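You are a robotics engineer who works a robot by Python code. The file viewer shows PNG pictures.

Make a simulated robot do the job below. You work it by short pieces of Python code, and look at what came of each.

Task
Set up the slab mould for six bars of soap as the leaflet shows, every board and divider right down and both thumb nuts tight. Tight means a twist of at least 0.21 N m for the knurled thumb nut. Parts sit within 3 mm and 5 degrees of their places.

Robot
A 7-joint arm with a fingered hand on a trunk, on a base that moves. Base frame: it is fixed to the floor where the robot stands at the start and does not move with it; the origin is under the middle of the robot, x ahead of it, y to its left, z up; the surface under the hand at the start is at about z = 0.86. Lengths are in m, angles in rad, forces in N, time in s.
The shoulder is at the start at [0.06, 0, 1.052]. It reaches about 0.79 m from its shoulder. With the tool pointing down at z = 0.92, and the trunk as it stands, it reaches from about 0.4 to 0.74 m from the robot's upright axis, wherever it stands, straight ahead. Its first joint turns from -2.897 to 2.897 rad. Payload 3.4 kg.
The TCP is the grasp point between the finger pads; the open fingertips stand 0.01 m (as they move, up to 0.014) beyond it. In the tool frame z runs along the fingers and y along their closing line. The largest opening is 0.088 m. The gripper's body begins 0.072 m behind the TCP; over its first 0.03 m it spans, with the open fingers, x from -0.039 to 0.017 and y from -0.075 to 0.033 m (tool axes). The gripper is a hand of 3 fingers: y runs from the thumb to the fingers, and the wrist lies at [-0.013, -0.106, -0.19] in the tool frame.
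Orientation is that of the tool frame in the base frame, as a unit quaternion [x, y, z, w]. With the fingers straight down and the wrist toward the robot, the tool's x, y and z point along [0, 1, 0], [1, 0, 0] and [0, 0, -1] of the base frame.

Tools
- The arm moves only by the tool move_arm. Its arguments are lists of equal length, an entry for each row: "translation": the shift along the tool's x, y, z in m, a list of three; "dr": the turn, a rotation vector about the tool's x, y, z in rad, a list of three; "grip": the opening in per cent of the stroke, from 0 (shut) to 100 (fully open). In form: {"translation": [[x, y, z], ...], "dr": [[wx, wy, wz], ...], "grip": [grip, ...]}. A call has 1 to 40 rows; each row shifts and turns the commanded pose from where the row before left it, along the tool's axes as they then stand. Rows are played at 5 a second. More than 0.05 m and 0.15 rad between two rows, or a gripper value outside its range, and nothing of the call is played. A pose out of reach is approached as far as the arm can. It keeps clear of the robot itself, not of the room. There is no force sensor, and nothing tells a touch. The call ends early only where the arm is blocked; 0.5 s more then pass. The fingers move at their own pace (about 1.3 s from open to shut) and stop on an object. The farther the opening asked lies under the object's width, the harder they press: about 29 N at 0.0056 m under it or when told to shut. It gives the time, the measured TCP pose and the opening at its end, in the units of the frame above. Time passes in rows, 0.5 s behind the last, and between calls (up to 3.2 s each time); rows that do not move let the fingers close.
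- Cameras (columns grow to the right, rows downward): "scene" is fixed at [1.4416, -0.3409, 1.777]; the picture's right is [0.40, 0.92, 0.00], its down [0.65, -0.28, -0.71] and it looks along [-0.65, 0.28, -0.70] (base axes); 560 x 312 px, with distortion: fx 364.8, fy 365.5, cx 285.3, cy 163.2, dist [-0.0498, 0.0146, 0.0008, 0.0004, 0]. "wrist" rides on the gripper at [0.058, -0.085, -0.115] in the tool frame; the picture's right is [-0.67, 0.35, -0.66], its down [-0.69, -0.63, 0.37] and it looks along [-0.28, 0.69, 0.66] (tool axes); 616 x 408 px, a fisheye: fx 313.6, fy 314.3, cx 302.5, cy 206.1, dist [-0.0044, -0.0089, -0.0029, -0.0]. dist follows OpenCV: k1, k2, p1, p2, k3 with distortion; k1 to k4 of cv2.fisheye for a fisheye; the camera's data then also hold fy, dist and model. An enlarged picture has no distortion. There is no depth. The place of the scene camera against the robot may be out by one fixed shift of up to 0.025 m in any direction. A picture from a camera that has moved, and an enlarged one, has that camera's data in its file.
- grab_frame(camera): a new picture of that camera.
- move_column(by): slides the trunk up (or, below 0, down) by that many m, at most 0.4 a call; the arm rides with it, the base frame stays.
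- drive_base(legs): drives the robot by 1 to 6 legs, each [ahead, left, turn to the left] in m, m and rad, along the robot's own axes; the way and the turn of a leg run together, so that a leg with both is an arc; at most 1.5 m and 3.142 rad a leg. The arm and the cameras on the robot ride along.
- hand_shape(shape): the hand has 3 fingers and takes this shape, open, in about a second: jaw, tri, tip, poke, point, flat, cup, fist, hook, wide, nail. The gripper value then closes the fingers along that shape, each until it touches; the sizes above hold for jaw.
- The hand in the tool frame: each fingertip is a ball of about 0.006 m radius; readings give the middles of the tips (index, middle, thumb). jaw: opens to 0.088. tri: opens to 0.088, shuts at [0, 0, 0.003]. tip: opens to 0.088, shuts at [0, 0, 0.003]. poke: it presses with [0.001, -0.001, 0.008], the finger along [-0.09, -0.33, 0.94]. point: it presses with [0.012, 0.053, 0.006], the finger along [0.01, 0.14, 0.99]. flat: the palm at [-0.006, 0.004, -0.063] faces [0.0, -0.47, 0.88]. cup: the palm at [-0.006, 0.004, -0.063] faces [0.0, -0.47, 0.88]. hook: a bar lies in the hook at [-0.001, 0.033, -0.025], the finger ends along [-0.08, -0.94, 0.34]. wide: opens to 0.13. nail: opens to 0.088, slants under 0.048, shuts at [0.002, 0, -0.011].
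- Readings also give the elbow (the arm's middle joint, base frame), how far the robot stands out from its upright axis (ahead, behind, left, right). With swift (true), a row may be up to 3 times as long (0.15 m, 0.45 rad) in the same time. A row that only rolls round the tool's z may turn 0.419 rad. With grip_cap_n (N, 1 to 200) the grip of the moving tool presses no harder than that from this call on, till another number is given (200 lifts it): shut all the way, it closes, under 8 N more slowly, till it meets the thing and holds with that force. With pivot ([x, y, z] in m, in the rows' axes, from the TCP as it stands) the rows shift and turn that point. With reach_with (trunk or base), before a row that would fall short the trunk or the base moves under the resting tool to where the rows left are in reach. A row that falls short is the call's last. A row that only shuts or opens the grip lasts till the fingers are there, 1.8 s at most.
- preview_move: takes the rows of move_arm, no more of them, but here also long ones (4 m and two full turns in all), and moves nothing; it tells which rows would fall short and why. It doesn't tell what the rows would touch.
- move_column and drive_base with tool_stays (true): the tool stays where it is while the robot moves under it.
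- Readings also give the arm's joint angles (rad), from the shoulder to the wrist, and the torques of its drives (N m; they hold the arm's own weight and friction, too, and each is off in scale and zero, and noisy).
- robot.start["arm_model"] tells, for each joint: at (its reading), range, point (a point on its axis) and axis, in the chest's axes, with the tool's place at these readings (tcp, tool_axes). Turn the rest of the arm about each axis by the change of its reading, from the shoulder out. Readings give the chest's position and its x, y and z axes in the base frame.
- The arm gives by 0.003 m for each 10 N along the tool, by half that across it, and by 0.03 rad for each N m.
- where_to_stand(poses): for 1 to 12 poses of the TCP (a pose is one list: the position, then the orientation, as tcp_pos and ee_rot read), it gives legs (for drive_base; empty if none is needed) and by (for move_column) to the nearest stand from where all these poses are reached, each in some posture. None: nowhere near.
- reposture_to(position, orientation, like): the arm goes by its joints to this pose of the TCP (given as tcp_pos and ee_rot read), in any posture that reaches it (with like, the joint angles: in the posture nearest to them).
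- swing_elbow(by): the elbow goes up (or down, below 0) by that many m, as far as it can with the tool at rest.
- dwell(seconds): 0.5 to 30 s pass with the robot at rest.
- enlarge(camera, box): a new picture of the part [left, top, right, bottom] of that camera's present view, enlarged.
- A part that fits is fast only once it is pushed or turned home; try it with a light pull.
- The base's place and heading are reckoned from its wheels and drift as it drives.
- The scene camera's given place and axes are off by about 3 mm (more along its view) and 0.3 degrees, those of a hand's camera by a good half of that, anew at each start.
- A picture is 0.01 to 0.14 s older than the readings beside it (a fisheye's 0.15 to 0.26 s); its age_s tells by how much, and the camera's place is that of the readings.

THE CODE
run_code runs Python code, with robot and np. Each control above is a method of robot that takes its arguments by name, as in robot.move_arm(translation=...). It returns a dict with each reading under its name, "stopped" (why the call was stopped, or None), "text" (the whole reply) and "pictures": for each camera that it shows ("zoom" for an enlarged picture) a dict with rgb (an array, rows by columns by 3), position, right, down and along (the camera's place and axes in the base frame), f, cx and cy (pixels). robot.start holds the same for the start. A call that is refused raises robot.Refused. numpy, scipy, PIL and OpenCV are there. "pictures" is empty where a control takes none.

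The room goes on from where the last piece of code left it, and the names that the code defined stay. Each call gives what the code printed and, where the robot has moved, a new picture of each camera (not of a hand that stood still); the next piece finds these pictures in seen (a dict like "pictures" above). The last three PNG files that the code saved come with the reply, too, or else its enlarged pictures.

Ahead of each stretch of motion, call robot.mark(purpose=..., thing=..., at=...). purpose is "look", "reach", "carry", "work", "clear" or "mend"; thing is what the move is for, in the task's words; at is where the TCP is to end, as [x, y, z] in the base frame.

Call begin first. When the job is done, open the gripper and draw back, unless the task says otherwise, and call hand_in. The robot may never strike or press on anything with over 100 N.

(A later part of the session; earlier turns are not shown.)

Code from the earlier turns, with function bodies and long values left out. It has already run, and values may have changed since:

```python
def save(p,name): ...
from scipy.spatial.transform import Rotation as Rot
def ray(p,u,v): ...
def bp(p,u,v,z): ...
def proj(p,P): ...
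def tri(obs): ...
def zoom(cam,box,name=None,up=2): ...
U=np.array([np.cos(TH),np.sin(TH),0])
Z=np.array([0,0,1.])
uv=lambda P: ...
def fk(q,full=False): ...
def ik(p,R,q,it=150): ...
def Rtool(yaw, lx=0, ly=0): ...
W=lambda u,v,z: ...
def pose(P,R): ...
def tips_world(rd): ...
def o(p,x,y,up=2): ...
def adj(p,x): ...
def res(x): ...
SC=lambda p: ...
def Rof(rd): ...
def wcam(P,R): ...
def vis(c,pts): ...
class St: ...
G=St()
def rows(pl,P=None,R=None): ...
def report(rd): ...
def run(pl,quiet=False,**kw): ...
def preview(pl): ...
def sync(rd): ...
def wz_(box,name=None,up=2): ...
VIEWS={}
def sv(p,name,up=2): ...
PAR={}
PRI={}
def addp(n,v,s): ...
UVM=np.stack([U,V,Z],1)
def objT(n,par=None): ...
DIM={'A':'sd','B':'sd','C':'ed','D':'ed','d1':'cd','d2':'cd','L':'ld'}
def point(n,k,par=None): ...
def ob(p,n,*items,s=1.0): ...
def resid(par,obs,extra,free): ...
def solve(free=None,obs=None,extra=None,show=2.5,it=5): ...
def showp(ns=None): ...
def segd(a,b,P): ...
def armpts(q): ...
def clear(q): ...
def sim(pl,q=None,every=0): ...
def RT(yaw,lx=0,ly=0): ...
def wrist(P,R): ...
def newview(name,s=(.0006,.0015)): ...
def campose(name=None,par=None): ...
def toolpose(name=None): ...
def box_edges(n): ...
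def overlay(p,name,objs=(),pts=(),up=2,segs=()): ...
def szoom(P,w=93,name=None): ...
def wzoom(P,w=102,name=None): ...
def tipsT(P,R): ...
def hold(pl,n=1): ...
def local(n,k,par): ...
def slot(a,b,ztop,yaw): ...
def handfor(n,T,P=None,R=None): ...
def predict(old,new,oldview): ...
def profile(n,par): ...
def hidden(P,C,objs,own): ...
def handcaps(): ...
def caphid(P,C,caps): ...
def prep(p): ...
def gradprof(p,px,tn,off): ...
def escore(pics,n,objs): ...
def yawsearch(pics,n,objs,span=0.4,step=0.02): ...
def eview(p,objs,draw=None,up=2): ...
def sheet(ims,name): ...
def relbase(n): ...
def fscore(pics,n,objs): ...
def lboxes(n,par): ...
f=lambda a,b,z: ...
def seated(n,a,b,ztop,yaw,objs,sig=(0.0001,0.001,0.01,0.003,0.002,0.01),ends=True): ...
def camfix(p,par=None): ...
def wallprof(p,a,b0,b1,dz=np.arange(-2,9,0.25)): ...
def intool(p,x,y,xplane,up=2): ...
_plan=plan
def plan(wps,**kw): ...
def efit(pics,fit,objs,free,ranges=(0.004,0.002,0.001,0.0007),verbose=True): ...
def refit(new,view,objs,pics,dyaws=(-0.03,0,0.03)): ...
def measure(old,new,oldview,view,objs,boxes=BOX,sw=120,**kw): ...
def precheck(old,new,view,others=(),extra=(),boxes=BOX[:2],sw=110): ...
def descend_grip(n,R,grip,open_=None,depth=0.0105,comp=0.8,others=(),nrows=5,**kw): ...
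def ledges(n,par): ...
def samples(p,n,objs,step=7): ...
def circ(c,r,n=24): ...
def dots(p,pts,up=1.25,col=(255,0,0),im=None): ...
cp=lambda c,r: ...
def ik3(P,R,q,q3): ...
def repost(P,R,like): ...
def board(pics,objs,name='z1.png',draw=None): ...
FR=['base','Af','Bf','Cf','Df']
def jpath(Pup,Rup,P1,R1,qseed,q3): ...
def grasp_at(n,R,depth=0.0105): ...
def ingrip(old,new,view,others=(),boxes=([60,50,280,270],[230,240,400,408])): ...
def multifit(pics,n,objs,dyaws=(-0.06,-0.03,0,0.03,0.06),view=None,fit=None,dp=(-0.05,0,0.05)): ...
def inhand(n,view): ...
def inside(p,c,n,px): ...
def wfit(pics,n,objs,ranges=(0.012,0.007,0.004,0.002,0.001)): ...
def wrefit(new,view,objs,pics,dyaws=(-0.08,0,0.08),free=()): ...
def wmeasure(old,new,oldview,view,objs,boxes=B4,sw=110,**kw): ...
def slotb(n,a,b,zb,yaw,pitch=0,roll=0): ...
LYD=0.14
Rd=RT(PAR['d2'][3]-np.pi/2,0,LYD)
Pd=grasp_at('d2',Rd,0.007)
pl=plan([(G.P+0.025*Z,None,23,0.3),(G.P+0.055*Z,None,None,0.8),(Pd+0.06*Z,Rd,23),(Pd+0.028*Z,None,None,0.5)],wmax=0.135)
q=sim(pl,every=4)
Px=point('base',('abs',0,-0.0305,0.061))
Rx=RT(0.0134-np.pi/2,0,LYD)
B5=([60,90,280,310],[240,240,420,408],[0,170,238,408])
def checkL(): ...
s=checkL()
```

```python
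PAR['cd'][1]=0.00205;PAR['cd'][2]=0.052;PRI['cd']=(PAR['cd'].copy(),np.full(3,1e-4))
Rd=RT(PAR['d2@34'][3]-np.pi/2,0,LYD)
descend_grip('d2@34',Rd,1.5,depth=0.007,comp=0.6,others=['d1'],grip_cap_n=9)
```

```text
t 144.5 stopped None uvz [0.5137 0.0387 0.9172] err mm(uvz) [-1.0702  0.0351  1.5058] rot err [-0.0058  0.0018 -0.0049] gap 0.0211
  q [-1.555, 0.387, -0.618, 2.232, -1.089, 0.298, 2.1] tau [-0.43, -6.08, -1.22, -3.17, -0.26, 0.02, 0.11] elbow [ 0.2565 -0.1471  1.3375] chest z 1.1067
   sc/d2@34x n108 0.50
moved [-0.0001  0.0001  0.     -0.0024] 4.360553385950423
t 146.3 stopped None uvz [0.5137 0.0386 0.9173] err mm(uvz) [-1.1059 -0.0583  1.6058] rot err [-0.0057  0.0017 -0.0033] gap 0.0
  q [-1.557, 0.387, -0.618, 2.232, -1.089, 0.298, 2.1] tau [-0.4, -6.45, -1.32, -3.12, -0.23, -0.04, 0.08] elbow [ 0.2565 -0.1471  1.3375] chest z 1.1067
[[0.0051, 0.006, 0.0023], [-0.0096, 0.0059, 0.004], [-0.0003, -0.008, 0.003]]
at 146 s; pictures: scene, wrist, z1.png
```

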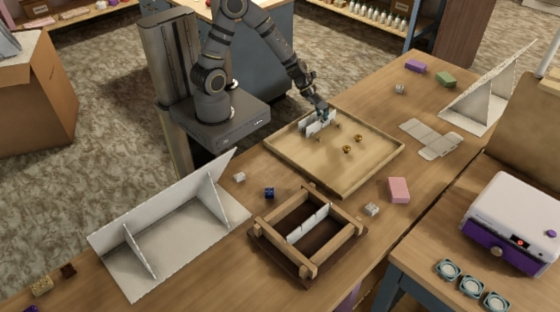

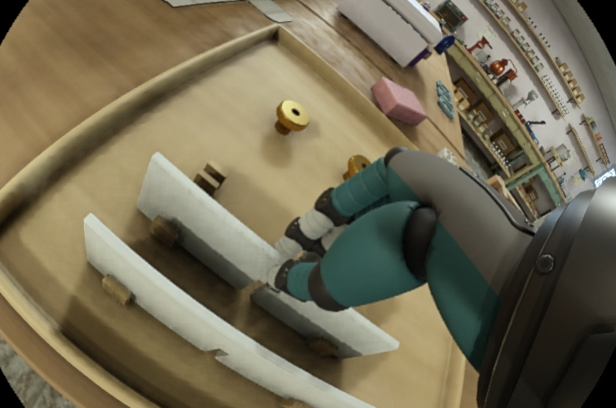

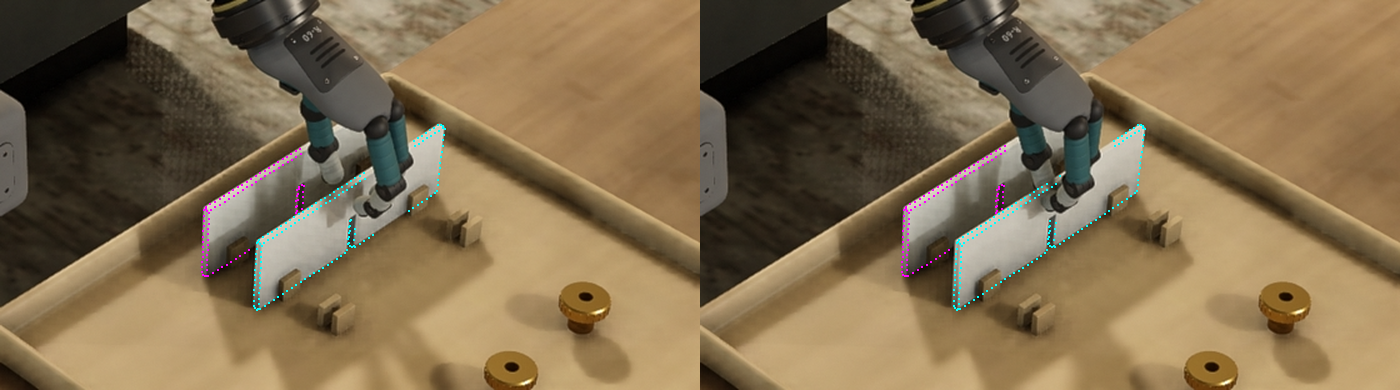

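```python
ingrip('d2@34','d2@g','v35',['d1'],boxes=B5[:2]);print(inhand('d2@g','v35'))
Hc=0.052;P_,R_=handfor('d2@g',slotb('d2',0,-0.0305,0.058,0))
robot.mark(purpose='carry',thing='first cross divider',at=[float(a) for a in P_-0.046*Z])
rd=run(plan([(G.P+0.011*Z,None,None,0.15)]))
```

```text
sc/d2@g n110 0.34 | sc/d1 n67 0.51 | v35/d2@g n95 0.46 | v35/d1 n83 0.59 | v35/d2@g n88 0.43 | v35/d1 n100 0.28
d2@g [ 0.5141  0.0377  0.9195  1.5731 -0.0018  0.0003] +- [0.0001 0.0003 0.0002 0.0017 0.0031 0.0031]
v35 [-0.0015  0.0003 -0.0021  0.002  -0.0006  0.    ] +- [0.0003 0.0005 0.0004 0.0023 0.0018 0.0011]
(array([ 0.9, -1. , -4.8]), array([-0.137, -0.002,  0.009]))
t 147.7 stopped None uvz [0.5136 0.0391 0.9282] err mm(uvz) [-1.2077  0.5158  1.5058] rot err [-0.0057  0.0017 -0.0033] gap 0.0
  q [-1.532, 0.344, -0.592, 2.227, -1.047, 0.335, 2.032] tau [0.16, -7.07, -0.81, -3.72, -0.13, 0.11, -0.01] elbow [ 0.2598 -0.1559  1.3424] chest z 1.1067
at 148 s; pictures: scene, wrist, z1.png
```

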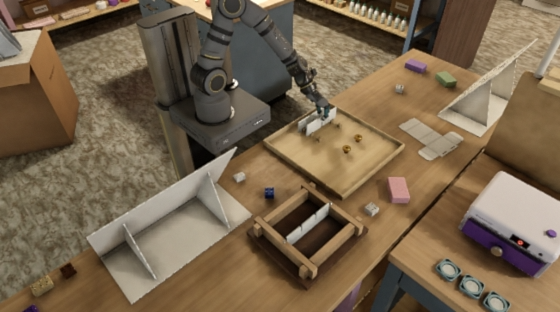

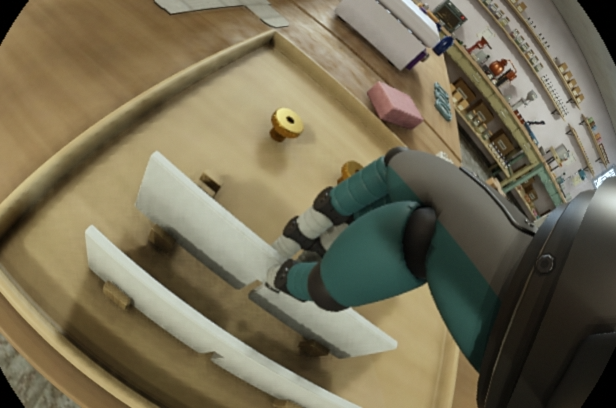

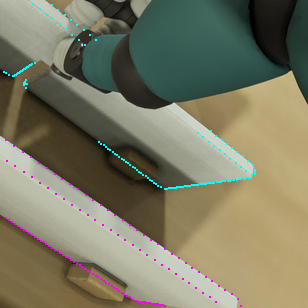

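```python
newview('v36',s=(0.0012,0.003));predict('d2@g','d2@36','v35');pics=[szoom(G.P,110)]+[wz_(b) for b in B5[:2]];objs=['d2@36','d1']
efit(pics[1:],['d1'],objs,['v36'],verbose=False);efit(pics,objs,objs,['d2@36','v36'],ranges=(0.003,0.002,0.001));print(PAR['d2@36'],inhand('d2@36','v36'),G.rd['fingertips']);board(pics,objs)
```

```text
sc/d2@36 n111 0.69 | sc/d1 n67 0.51 | v36/d2@36 n135 0.49 | v36/d1 n104 0.60 | v36/d2@36 n111 0.37 | v36/d1 n99 0.61
[ 0.5144  0.0387  0.9301  1.5774  0.0056 -0.0111] (array([-0. , -0.4, -3.7]), array([-0.126,  0.01 ,  0.006])) [[0.0063, 0.0064, 0.003], [-0.0096, 0.0059, 0.004], [-0.0003, -0.008, 0.003]]
at 148 s; pictures: z1.png
```

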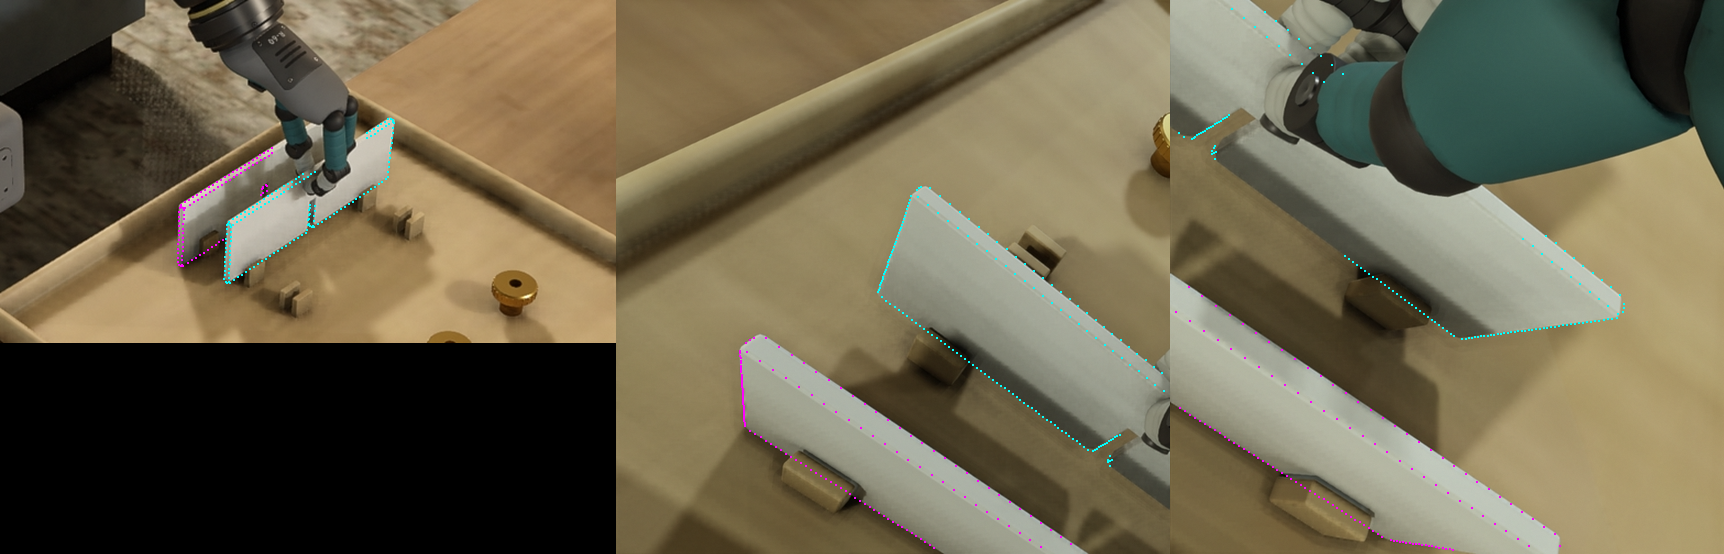

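```python
P_,R_=handfor('d2@36',slotb('d2',0,-0.0305,0.058,0))
pl=plan([(G.P+0.012*Z,None,None,0.3),(G.P+0.07*Z+0.01*U,None,None,0.6),(P_+0.022*Z,R_,None,0.75),(P_,None,None,0.25)]);sim(pl)
rd=run(hold(pl,2));print(rd['fingertips'],clear(np.array(rd['joint angles'])))
```

```text
rows 26 q [-0.23  1.06 -0.66  0.85 -0.08  1.16  1.57] err 0.0001 clear 0.198 cam 0.272 ext 0.550
t 154.0 stopped None uvz [ 0.8223 -0.3901  0.9906] err mm(uvz) [-1.6158 -2.9698  0.2117] rot err [-0.0016 -0.0004  0.0022] gap 0.001
  q [-0.215, 1.052, -0.639, 0.864, -0.106, 1.145, 1.574] tau [-0.4, -13.4, -2.94, -4.11, -0.57, -0.22, 0.08] elbow [ 0.4759 -0.2292  1.2137] chest z 1.1065
[[0.004, 0.0059, 0.004], [-0.0083, 0.0042, 0.0027], [-0.0001, -0.0074, 0.0016]] (np.float64(0.19499673610471702), np.float64(0.28080195814842446))
at 154 s; pictures: scene, wrist
```

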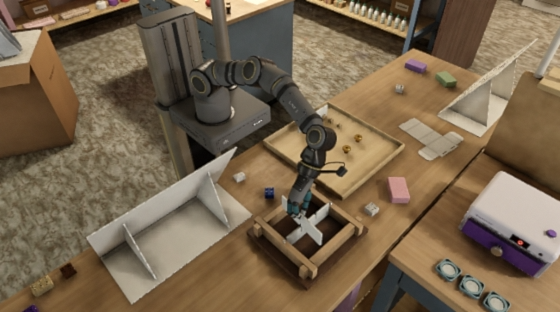

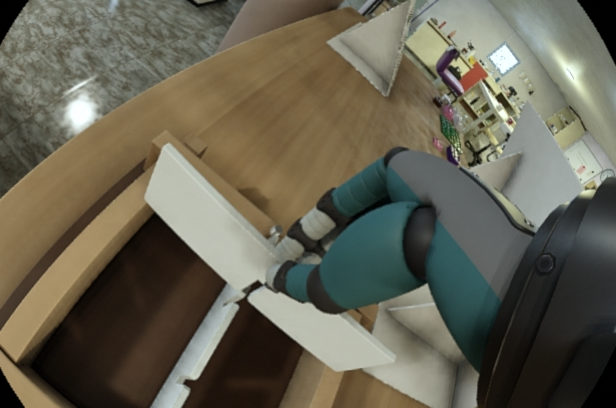

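```python
B6=([80,110,290,320],[240,240,420,408],[0,150,258,408])
FL=FR+['Lf']
wmeasure('d2@36','d2@37','v36','v37',FL,boxes=B6)
```

```text
[(275, 0.2195454880491532, 0.9563636363636364), (275, 0.2131434719862019, 0.9563636363636364), (275, 0.21649805770664013, 0.9563636363636364)]
(275, 0.2167060846424328, 0.9563636363636364) v37 [ 0.0023 -0.0005 -0.0002  0.0014 -0.0017  0.0013]
d2@37 top [  0.1 -33.8 109.4] yaw -0.1022 roll 0.0187 pitch -0.0025 bottom ends [ 83.6 -41.4  57.6] [-82.9 -24.3  57.2]
wrist only: d2@37 top [  0.2 -34.  109.2] yaw -0.1036 roll 0.0205 pitch -0.0004 bottom ends [ 83.6 -41.6  57.3] [-82.9 -24.3  57.2]
tool-cmd [ 0.0013 -0.0038 -0.0016] [-0.0034 -0.0047  0.0005] inhand (array([-0.5, -0.9, -4.5]), array([-0.131,  0.013,  0.114]))
at 154 s; pictures: z1.png
```

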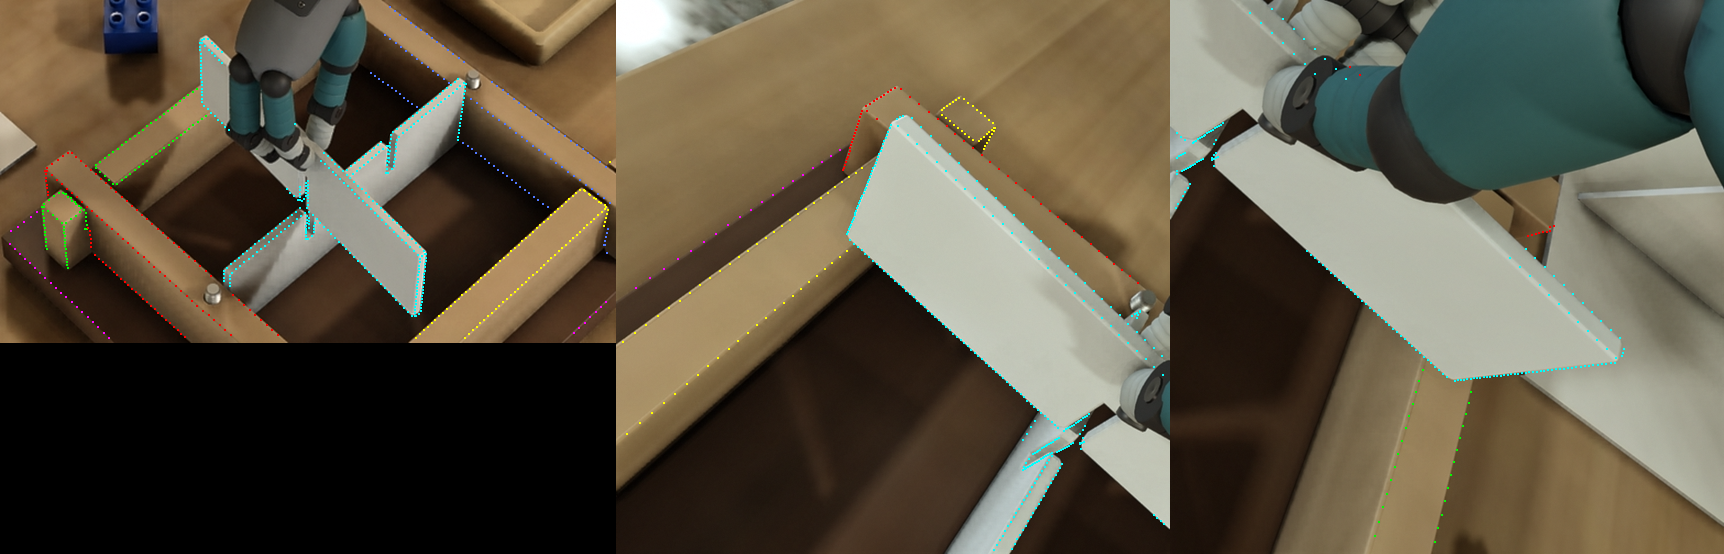

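```python
P_,R_=handfor('d2@37',slotb('d2',-0.0002,-0.0303,0.056,0))
pl=hold(plan([(P_,R_,None,0.2)],nmin=3),1)
pl+=plan([(P_-0.012*Z,None,None,0.1)],P=P_,R=R_);sim(pl)
rd=run(hold(pl,2));print(rd['fingertips'])
```

```text
rows 14 q [-0.26  1.02 -0.64  0.98 -0.13  1.02  1.53] err 0.0001 clear 0.197 cam 0.280 ext 0.548
t 157.5 stopped None uvz [ 0.8229 -0.3847  0.977 ] err mm(uvz) [-0.389  -0.9334  0.071 ] rot err [ 0.0028 -0.0022 -0.0022] gap 0.0
  q [-0.255, 1.019, -0.634, 0.979, -0.133, 1.023, 1.531] tau [-0.39, -12.57, -2.69, -4.46, -0.53, -0.23, 0.06] elbow [ 0.4704 -0.2199  1.2169] chest z 1.1065
[[0.0043, 0.0061, 0.003], [-0.0083, 0.0042, 0.0027], [-0.0007, -0.0064, 0.0035]]
at 158 s; pictures: scene, wrist
```

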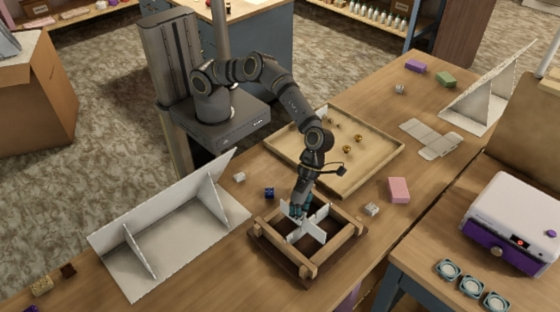

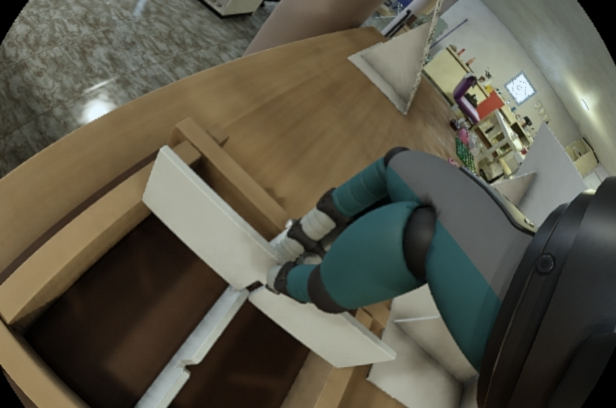

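```python
wmeasure('d2@37','d2@38','v37','v38',FL,boxes=B6);s=checkL()
```

```text
[(252, 0.3197495824359712, 0.9246031746031746), (252, 0.30521480575938364, 0.9246031746031746), (252, 0.3225380223230965, 0.9246031746031746)]
(254, 0.3388141496681794, 0.9291338582677166) v38 [ 0.001  -0.0001  0.0013 -0.0009  0.0002  0.0023]
d2@38 top [ -0.4 -26.9  97.3] yaw 0.0231 roll -0.0094 pitch 0.0019 bottom ends [ 83.2 -25.5  45.2] [-84.1 -29.3  45.5]
wrist only: d2@38 top [ -0.6 -26.7  97.7] yaw 0.0248 roll -0.0111 pitch -0.0010 bottom ends [ 83.2 -25.2  45.8] [-84.1 -29.3  45.6]
tool-cmd [ 0.0013 -0.0001  0.0005] [-0.0005 -0.0019 -0.0023] inhand (array([-0.5, -0.7, -3.8]), array([-0.13 ,  0.004,  0.086]))
(55, 0.1644646366021793, 1.0)
L@c top [-0.8  0.1 52.6] yaw 1.5637 roll -0.0139 pitch -0.0006 bottom ends [ 0.6 88.4 -3.3] [ -0.6 -88.1  -3.4]
at 158 s; pictures: z1.png
```

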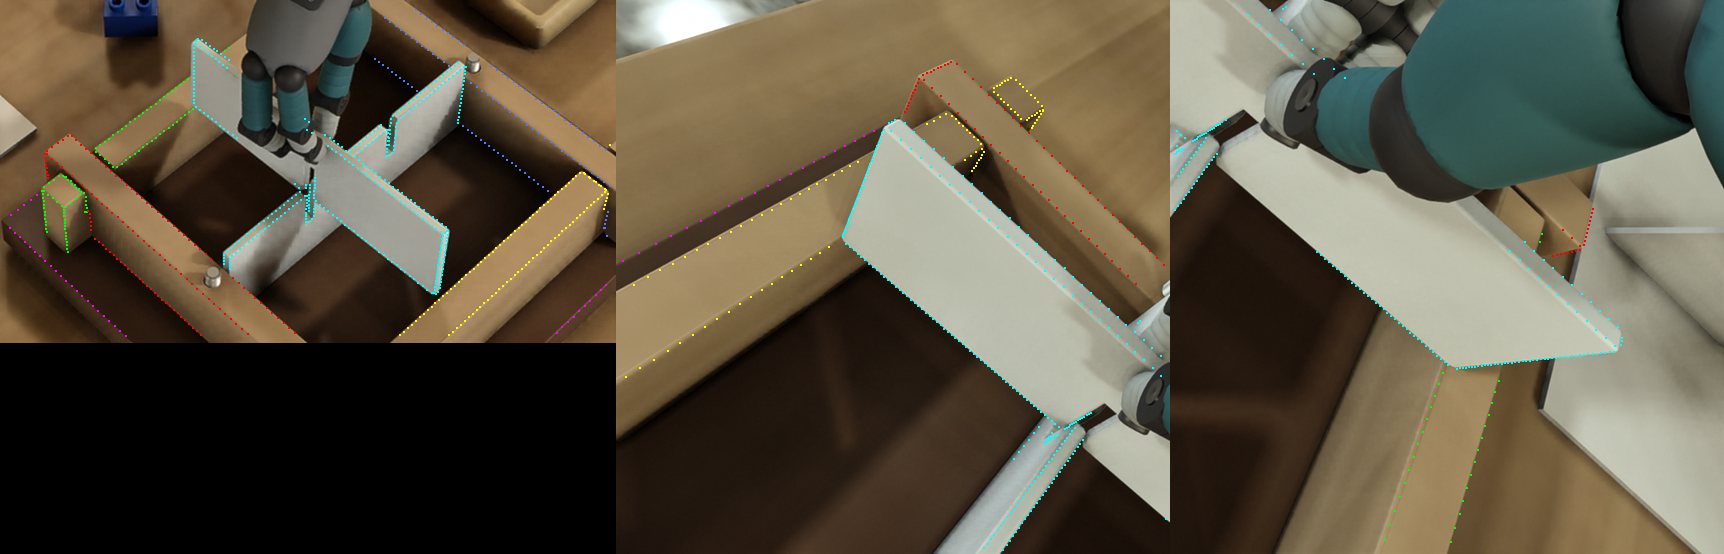

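```python
import inspect
print(G.P,uv(G.P),G.g)
print(B5,B6)
```

```text
[ 0.906  -0.0646  0.9769] [ 0.8233 -0.3837  0.9769] 1.5
([60, 90, 280, 310], [240, 240, 420, 408], [0, 170, 238, 408]) ([80, 110, 290, 320], [240, 240, 420, 408], [0, 150, 258, 408])
at 158 s; pictures: none, as the robot has not moved
```

```python
relbase('d2@38')
print(PAR[DIM['d2']],PAR[DIM['Lf']])
P1,R1=handfor('d2@38',slotb('d2',-0.0002,-0.0303,0.043,0))
P2,R2=handfor('d2@38',slotb('d2',-0.0002,-0.0303,0.031,0))
print(uv(P1-G.P),uv(P2-G.P),Rot.from_matrix(R1@G.R.T).as_rotvec())
pl=hold(plan([(P1,R1,None,0.3),(P2,R2,None,0.2)]),1)
print(len(pl));sim(pl)
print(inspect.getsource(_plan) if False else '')
```

```text
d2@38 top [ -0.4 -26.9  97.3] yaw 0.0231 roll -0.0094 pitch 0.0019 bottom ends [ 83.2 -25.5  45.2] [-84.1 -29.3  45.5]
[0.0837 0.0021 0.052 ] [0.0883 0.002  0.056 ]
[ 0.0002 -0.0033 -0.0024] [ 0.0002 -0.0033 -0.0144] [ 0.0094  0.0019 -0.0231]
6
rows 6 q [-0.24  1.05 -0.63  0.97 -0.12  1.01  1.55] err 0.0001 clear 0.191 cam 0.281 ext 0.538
at 158 s; pictures: none, as the robot has not moved
```

```python
robot.mark(purpose='carry',thing='first cross divider',at=[float(x) for x in P2])
rd=run(pl)
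```

```text
t 158.9 stopped None uvz [ 0.8237 -0.3851  0.9628] err mm(uvz) [0.1907 1.9918 0.2255] rot err [ 0.0006 -0.0013  0.0004] gap 0.0
  q [-0.244, 1.045, -0.628, 0.974, -0.122, 1.012, 1.55] tau [-0.04, -12.51, -2.89, -4.27, -0.46, -0.17, 0.05] elbow [ 0.4751 -0.2229  1.2146] chest z 1.1065
at 159 s; pictures: scene, wrist
```

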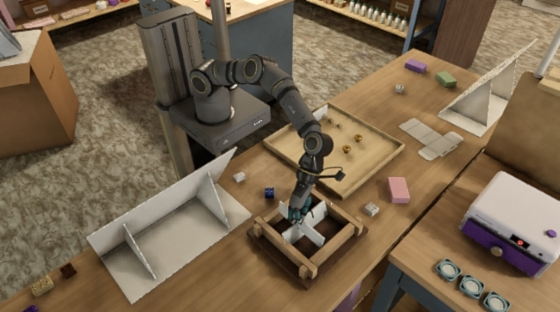

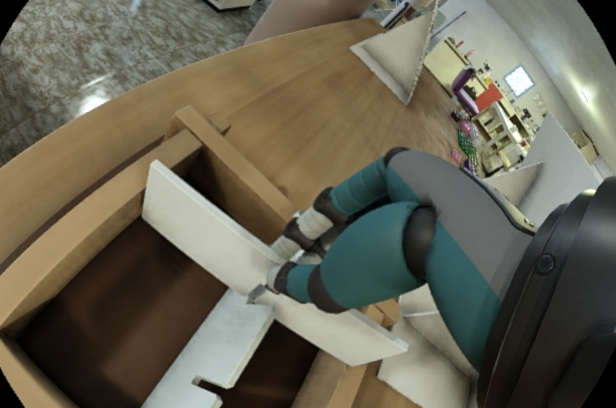

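```python
wmeasure('d2@38','d2@39','v38','v39',FL,boxes=B6)
relbase('d2@39')
```

```text
[(234, 0.24402036607787747, 0.9829059829059829), (234, 0.2433160735175448, 0.9829059829059829), (234, 0.2422564013906479, 0.9829059829059829)]
(234, 0.23650348391234005, 0.9829059829059829) v39 [ 0.0006 -0.0019  0.0004 -0.0013 -0.0002  0.0014]
d2@39 top [ -0.2 -30.5  83. ] yaw 0.0420 roll 0.0089 pitch 0.1159 bottom ends [ 76.8 -26.8  21.7] [-89.3 -33.8  41. ]
wrist only: d2@39 top [ -0.4 -30.4  83.2] yaw 0.0441 roll 0.0091 pitch 0.1125 bottom ends [ 76.8 -26.5  22.2] [-89.3 -33.8  41. ]
tool-cmd [ 0.0004 -0.0006  0.0007] [-0.0001 -0.0003  0.0012] inhand (array([ 0.4, -0.9, -3.5]), array([-0.244,  0.017,  0.05 ]))
d2@39 top [ -0.2 -30.5  83. ] yaw 0.0420 roll 0.0089 pitch 0.1159 bottom ends [ 76.8 -26.8  21.7] [-89.3 -33.8  41. ]
at 159 s; pictures: z1.png
```

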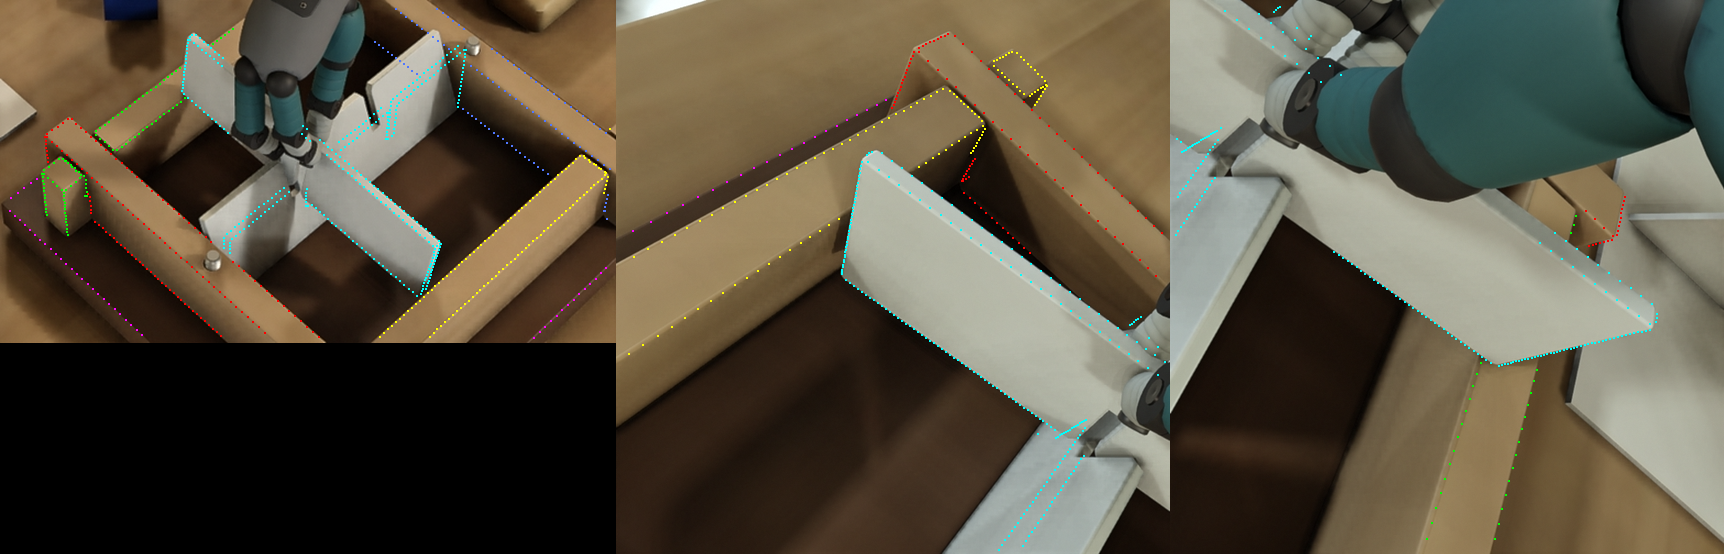

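```python
relbase('Lf')
t,R=objT('Lf');print(PAR['Lf'],PAR['base'])
s=szoom(point('Lf',(0,0,-0.3)),80)
w1=wz_([120,250,340,408]);w2=wz_([200,250,310,340])
sheet([s['rgb'],w1['rgb'],w2['rgb']],'z1.png')
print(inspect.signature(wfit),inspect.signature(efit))
```

```text
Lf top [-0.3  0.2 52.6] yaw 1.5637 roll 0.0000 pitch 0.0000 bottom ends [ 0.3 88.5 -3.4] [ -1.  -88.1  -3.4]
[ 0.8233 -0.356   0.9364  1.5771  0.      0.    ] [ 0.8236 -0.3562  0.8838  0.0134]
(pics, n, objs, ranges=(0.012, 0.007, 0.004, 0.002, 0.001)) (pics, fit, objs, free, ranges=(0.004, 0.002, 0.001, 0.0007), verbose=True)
at 159 s; pictures: z1.png
```

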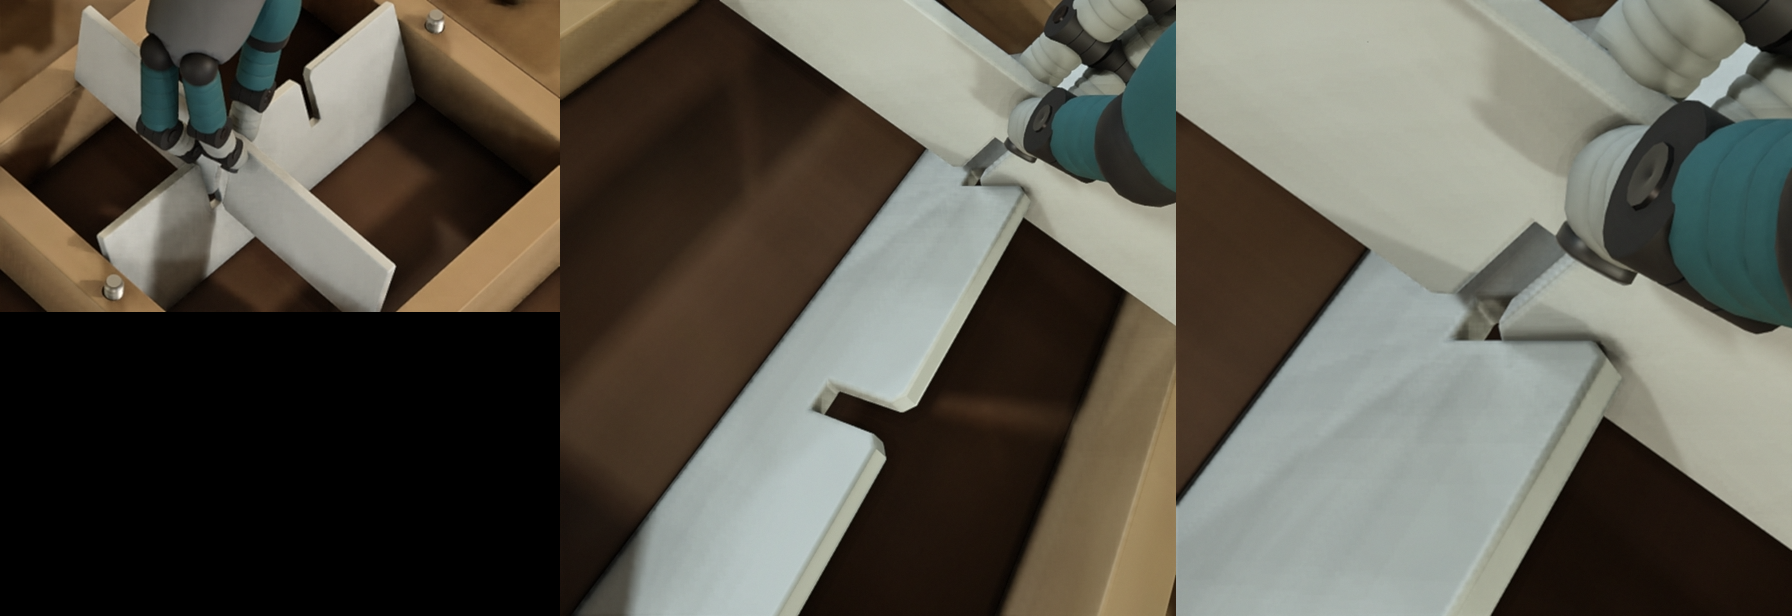

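```python
s=szoom(point('Lf',(0,0,-0.3)),100)
w1=wz_([120,250,340,408])
best=None
for roll in [-0.45,-0.35,-0.25,0.25,0.35,0.45]:
    tb,Rb=objT('base')
    t,R=slotb('Lf',0.0,0.0002,-0.0034,np.pi/2-0.007,0,roll)
    M=UVM.T@R;yaw=np.arctan2(M[1,0],M[0,0])
    addp('L@t',np.r_[UVM.T@t,yaw,roll,0],[.003,.002,.002,.02,.3,.01])
    r=efit([s,w1],['L@t'],['L@t','d2@39']+FR,['L@t'],ranges=(0.005,0.003,0.002,0.001),verbose=False)
    sc=fscore([s,w1],'L@t',['L@t','d2@39']+FR)
    print(roll,sc);relbase('L@t')
    if best is None or sc>best[0]: best=(sc,PAR['L@t'].copy())
PAR['L@t']=best[1]
sheet([eview(p,['L@t','d2@39']+FR,up=1.4) for p in [s,w1]],'z1.png')
```

```text
-0.45 3.011882047923109
L@t top [-22.5  -0.7  47.2] yaw 1.5698 roll -0.5215 pitch -0.0012 bottom ends [ 5.5 87.6 -1.2] [  5.3 -88.9  -1.4]
-0.35 4.550815678065175
L@t top [-18.5  -0.2  49.7] yaw 1.5700 roll -0.3517 pitch -0.0000 bottom ends [ 0.9 88.1 -2.8] [  0.7 -88.5  -2.8]
-0.25 4.553880747297869
L@t top [-18.4  -0.2  49.9] yaw 1.5700 roll -0.3476 pitch 0.0004 bottom ends [ 0.7 88.1 -2.8] [  0.6 -88.5  -2.7]
0.25 2.261927054367919
L@t top [12.8  1.  51.2] yaw 1.5746 roll 0.1538 pitch -0.0005 bottom ends [ 3.9 89.2 -4.1] [  4.5 -87.3  -4.2]
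0.35 1.8615085074102506
L@t top [22.3  0.1 48.3] yaw 1.5688 roll 0.4159 pitch 0.0001 bottom ends [-0.2 88.4 -2.9] [ -0.5 -88.2  -2.9]
0.45 1.8893215562029584
L@t top [26.  -0.  46.8] yaw 1.5682 roll 0.4155 pitch -0.0002 bottom ends [ 3.6 88.3 -4.4] [  3.1 -88.2  -4.4]
at 159 s; pictures: z1.png
```

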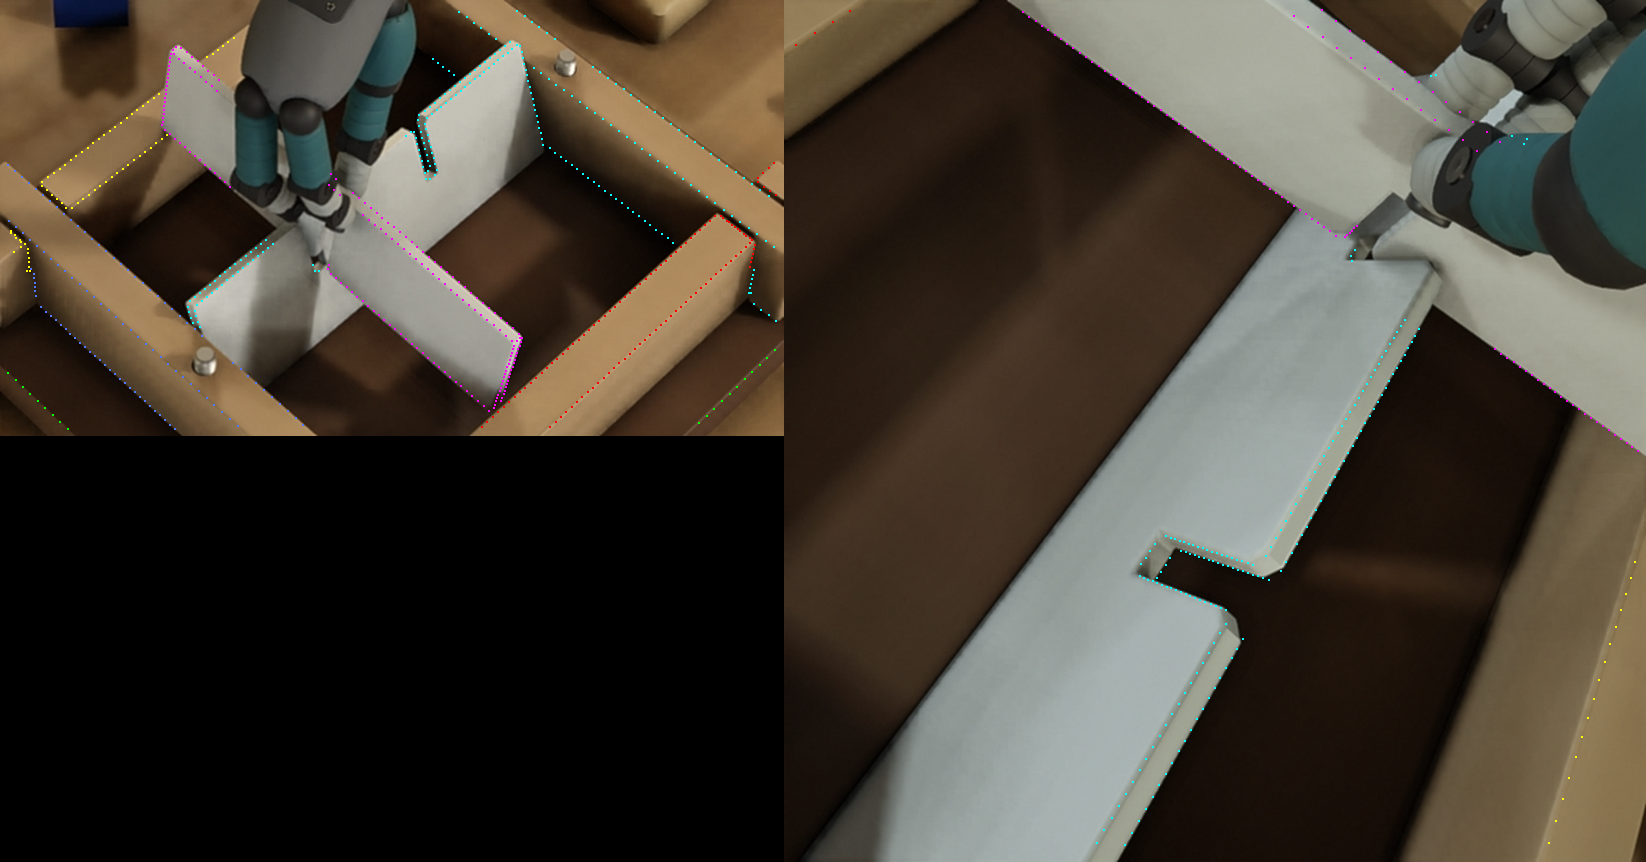

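```python
for n in ['Af','Bf','Cf','Df']:
    relbase(n);print('   dim',PAR[DIM[n]])
from PIL import Image
a=VIEWS['v38']['W']['rgb'];b=VIEWS['v39']['W']['rgb']
im=np.concatenate([a[130:408,100:430],b[130:408,100:430]],1)
Image.fromarray(im).resize((im.shape[1]*3,im.shape[0]*3),Image.LANCZOS).save('z1.png')
import types
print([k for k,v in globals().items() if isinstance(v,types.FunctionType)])
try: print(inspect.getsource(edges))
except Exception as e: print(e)
```

```text
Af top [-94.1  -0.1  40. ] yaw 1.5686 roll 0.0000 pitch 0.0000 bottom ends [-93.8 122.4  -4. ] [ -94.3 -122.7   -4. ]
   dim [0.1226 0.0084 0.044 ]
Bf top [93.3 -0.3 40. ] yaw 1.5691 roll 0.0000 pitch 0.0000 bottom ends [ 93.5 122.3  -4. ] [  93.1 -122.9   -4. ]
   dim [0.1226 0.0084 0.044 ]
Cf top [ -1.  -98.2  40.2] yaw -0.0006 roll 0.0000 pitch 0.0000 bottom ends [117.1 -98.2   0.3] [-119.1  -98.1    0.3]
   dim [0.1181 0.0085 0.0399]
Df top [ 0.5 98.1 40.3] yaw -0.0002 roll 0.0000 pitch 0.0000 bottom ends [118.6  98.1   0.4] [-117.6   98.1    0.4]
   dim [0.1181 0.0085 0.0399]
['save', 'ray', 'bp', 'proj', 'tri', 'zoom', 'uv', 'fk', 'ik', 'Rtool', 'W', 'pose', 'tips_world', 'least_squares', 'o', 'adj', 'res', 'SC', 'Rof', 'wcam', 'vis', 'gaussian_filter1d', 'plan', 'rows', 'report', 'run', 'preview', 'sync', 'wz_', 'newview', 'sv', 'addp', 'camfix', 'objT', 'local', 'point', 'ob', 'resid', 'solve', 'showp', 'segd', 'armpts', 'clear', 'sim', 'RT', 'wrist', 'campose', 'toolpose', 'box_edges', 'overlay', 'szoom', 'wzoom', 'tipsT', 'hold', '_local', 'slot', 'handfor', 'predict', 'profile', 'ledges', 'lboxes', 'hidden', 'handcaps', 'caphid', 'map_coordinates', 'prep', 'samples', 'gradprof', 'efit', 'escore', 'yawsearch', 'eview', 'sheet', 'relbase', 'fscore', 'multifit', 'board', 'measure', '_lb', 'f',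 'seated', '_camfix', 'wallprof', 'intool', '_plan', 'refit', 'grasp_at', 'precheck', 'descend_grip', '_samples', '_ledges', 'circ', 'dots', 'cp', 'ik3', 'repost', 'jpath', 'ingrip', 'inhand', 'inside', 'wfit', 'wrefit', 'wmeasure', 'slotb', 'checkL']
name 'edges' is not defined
at 159 s; pictures: z1.png
```

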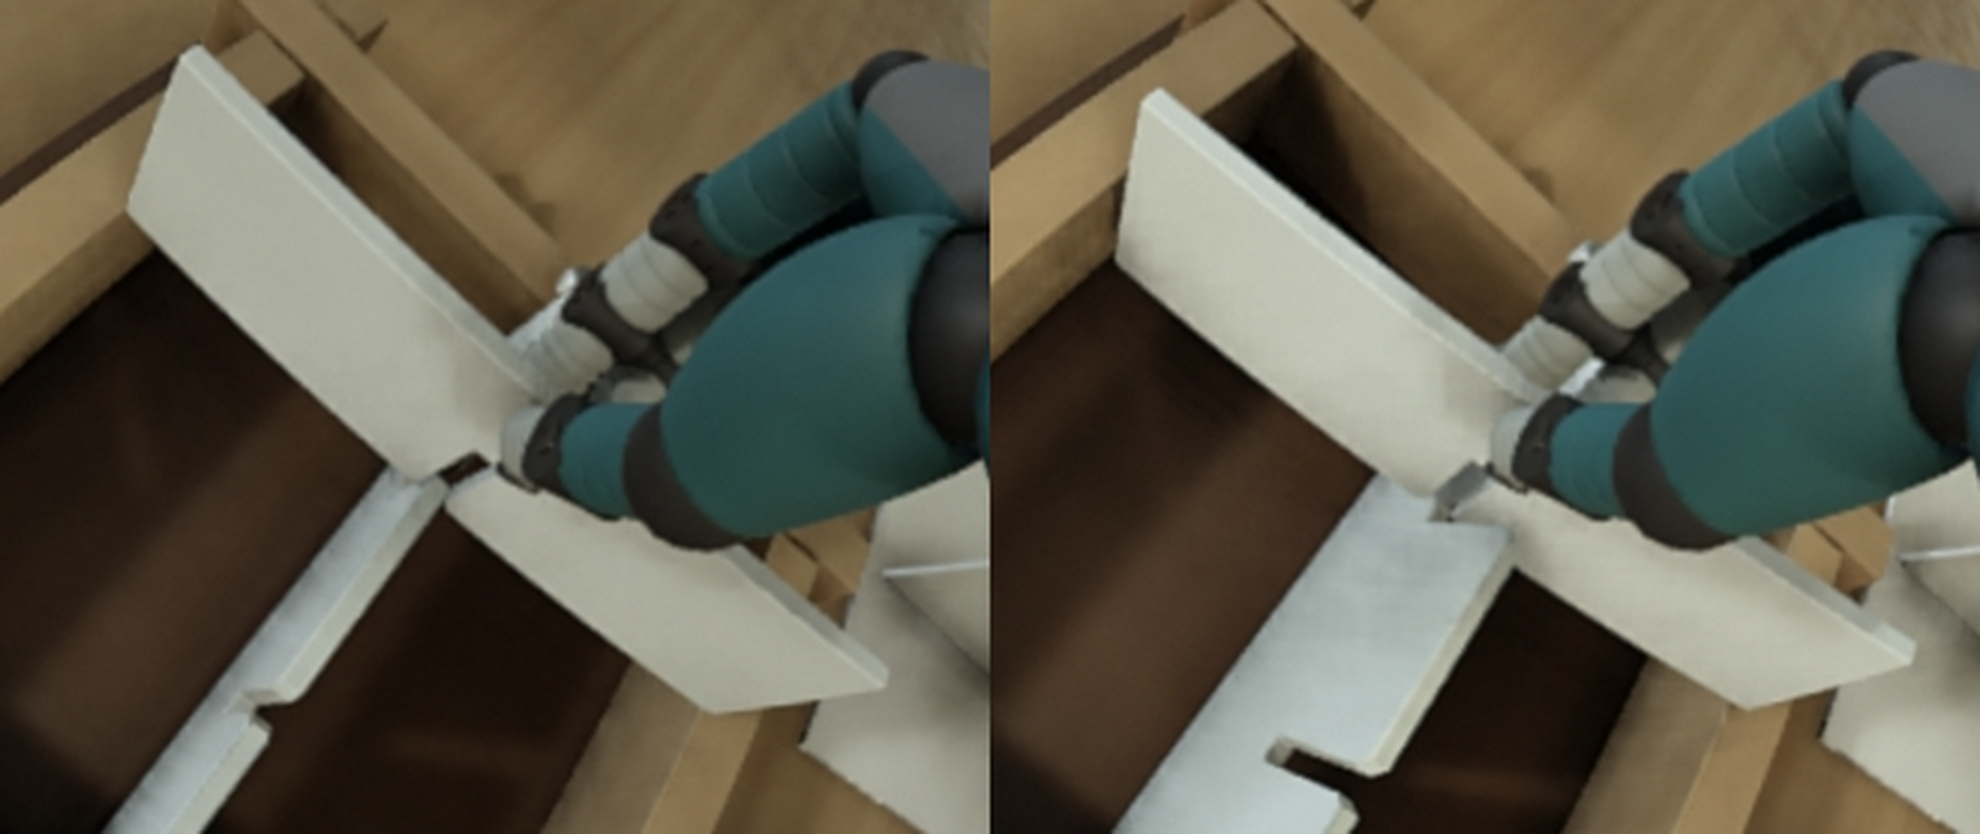

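```python
relbase('L@t')
Pa,Ra=G.P+np.array([0,0,0.008]),G.R
Pb,Rb_=handfor('d2@39',slotb('d2',-0.0065,-0.0305,0.056,0.02,0.06))
Pc,Rc=handfor('d2@39',slotb('d2',-0.0185,-0.020,0.057,0.0,0.06))
print(uv(Pb-G.P),uv(Pc-G.P))
pl=hold(plan([(Pa,Ra,None,0.2),(Pb,Rb_,None,0.3),(Pc,Rc,None,0.4)]),1)
sim(pl)
for p,r,g in pl: print(uv(p-G.P)*1000,Rot.from_matrix(r@G.R.T).as_rotvec())
```

```text
L@t top [-18.4  -0.2  49.9] yaw 1.5700 roll -0.3476 pitch 0.0004 bottom ends [ 0.7 88.1 -2.8] [  0.6 -88.5  -2.7]
[-0.003  -0.      0.0249] [-0.0151  0.0103  0.0259]
rows 7 q [-0.35  0.93 -0.68  1.14 -0.15  0.97  1.63] err 0.0000 clear 0.191 cam 0.268 ext 0.538
[-0.022  -0.0001  1.6845] [ 0.0001 -0.0004 -0.0002]
[-0.3585  0.004   7.4847] [ 0.0017 -0.0065 -0.0025]
[-1.8656  0.3192 16.1666] [ 0.007  -0.0273 -0.0112]
[-6.3615  3.1563 23.1548] [ 0.0122 -0.0482 -0.0248]
[-12.6804   8.2158  25.5707] [ 0.0136 -0.0545 -0.037 ]
[-15.1197  10.2604  25.9008] [ 0.0136 -0.055  -0.0412]
[-15.1197  10.2604  25.9008] [ 0.0136 -0.055  -0.0412]
at 159 s; pictures: none, as the robot has not moved
```

```python
print(profile('d2',PAR)[0]);print(profile('Lf',PAR)[0])
p1=plan([(Pa,Ra,None,0.2),(Pb,Rb_,None,0.25)])
p2=plan([(Pc,Rc,None,0.4)],P=Pb,R=Rb_)
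pl=hold(p1+p2,1)
for p,r,g in pl: print(uv(p-G.P)*1000)
robot.mark(purpose='mend',thing='two-slot divider leaning; first cross divider',at=[float(x) for x in Pc])
rd=run(pl)
```

```text
[(np.float64(-0.0030342071929311686), np.float64(-0.02600597990607067)), (np.float64(-0.0030342071929311686), np.float64(-0.052)), (np.float64(-0.08368143418916363), np.float64(-0.052)), (np.float64(-0.08368143418916363), 0), (np.float64(0.08368143418916363), 0), (np.float64(0.08368143418916363), np.float64(-0.052)), (np.float64(0.0030342071929311686), np.float64(-0.052)), (np.float64(0.0030342071929311686), np.float64(-0.02600597990607067))]
[(np.float64(-0.08828390634952907), np.float64(-0.05598053150746227)), (np.float64(-0.08828390634952907), 0), (np.float64(-0.0335782108214728), 0), (np.float64(-0.0335782108214728), np.float64(-0.02599402009392933)), (np.float64(-0.027509796435610457), np.float64(-0.02599402009392933)), (np.float64(-0.027509796435610457), 0), (np.float64(0.027509796435610457), 0), (np.float64(0.027509796435610457), np.float64(-0.02599402009392933)), (np.float64(0.0335782108214728), np.float64(-0.02599402009392933)), (np.float64(0.0335782108214728), 0), (np.float64(0.08828390634952907), 0), (np.float64(0.08828390634952907), np.float64(-0.05598053150746227))]
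[-0.0126 -0.0001  1.3456]
[-0.1797 -0.0011  5.6014]
[-0.878  -0.0052 12.3353]
[-1.9457 -0.0115 19.0199]
[-2.7324 -0.0162 23.5284]
[-2.9738 -0.0176 24.9008]
[-4.6058  1.3633 25.0351]
[-9.0145  5.0941 25.3981]
[-13.4524   8.8494  25.7635]
[-15.1197  10.2604  25.9008]
[-15.1197  10.2604  25.9008]
t 161.4 stopped None uvz [ 0.8085 -0.3764  0.9888] err mm(uvz) [0.1139 0.4288 0.3248] rot err [-0.      0.0036 -0.0051] gap 0.0
  q [-0.342, 0.934, -0.682, 1.131, -0.148, 0.983, 1.632] tau [0.26, -11.7, -2.83, -4.59, -0.41, -0.09, 0.03] elbow [ 0.458  -0.2032  1.2409] chest z 1.1065
at 161 s; pictures: scene, wrist
```

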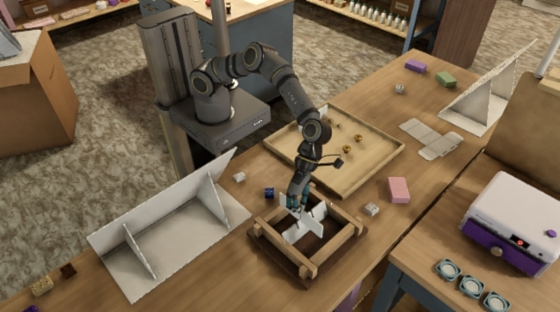

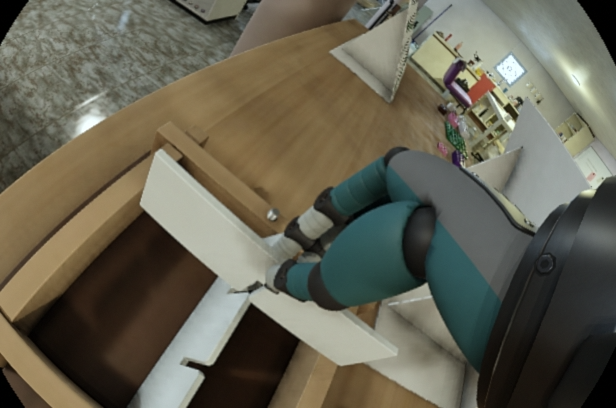

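```python
FT=FR+['L@t']
wmeasure('d2@39','d2@40','v39','v40',FT,boxes=B6)
def fitL(new,old,others):
    addp(new,PAR[old],[.002,.002,.001,.02,.3,.01])
    s=szoom(point('Lf',(0,0,-0.3)),100);w1=wz_([120,250,340,408]);objs=[new]+list(others)
    best=None
    for roll in [PAR[old][4],0,-0.17,-0.35,0.17]:
        t,R=slotb('Lf',0.0005,0.0,-0.0032,np.pi/2-0.002,0,roll);M=UVM.T@R
        addp(new,np.r_[UVM.T@t,np.arctan2(M[1,0],M[0,0]),roll,0],[.003,.002,.001,.02,.3,.01])
        efit([s,w1],[new],objs,[new],ranges=(0.005,0.003,0.002,0.001),verbose=False);sc=fscore([s,w1],new,objs)
        if best is None or sc>best[0]: best=(sc,PAR[new].copy())
    PAR[new]=best[1];print('score',best[0]);relbase(new)
    sheet([eview(p,objs,up=1.2) for p in [s,w1]],'z2.png')
fitL('L@40','L@t',FR+['d2@40'])
```

```text
[(258, 0.2469501757659412, 0.9186046511627907), (257, 0.2507727770066237, 0.9182879377431906), (257, 0.24962448918018645, 0.9182879377431906)]
(257, 0.2582268953709008, 0.9221789883268483) v40 [-0.0002 -0.0011 -0.0002 -0.0011 -0.0059  0.0079]
d2@40 top [-14.3 -20.8 108.2] yaw -0.0105 roll -0.0092 pitch -0.0340 bottom ends [ 71.1 -22.2  59.1] [-96.2 -20.4  53.4]
wrist only: d2@40 top [-14.4 -20.7 108.3] yaw -0.0093 roll -0.0095 pitch -0.0364 bottom ends [ 71.1 -22.   59.3] [-96.2 -20.5  53.2]
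tool-cmd [ 0.0018 -0.0012  0.    ] [-0.0036 -0.0026  0.0042] inhand (array([ 0.1, -0.8, -3.6]), array([-0.152,  0.009,  0.063]))
score 4.671535505034453
L@40 top [-18.5  -0.3  49.8] yaw 1.5713 roll -0.3536 pitch -0.0001 bottom ends [ 0.8 88.  -2.7] [  0.9 -88.6  -2.7]
at 161 s; pictures: z1.png, z2.png
```

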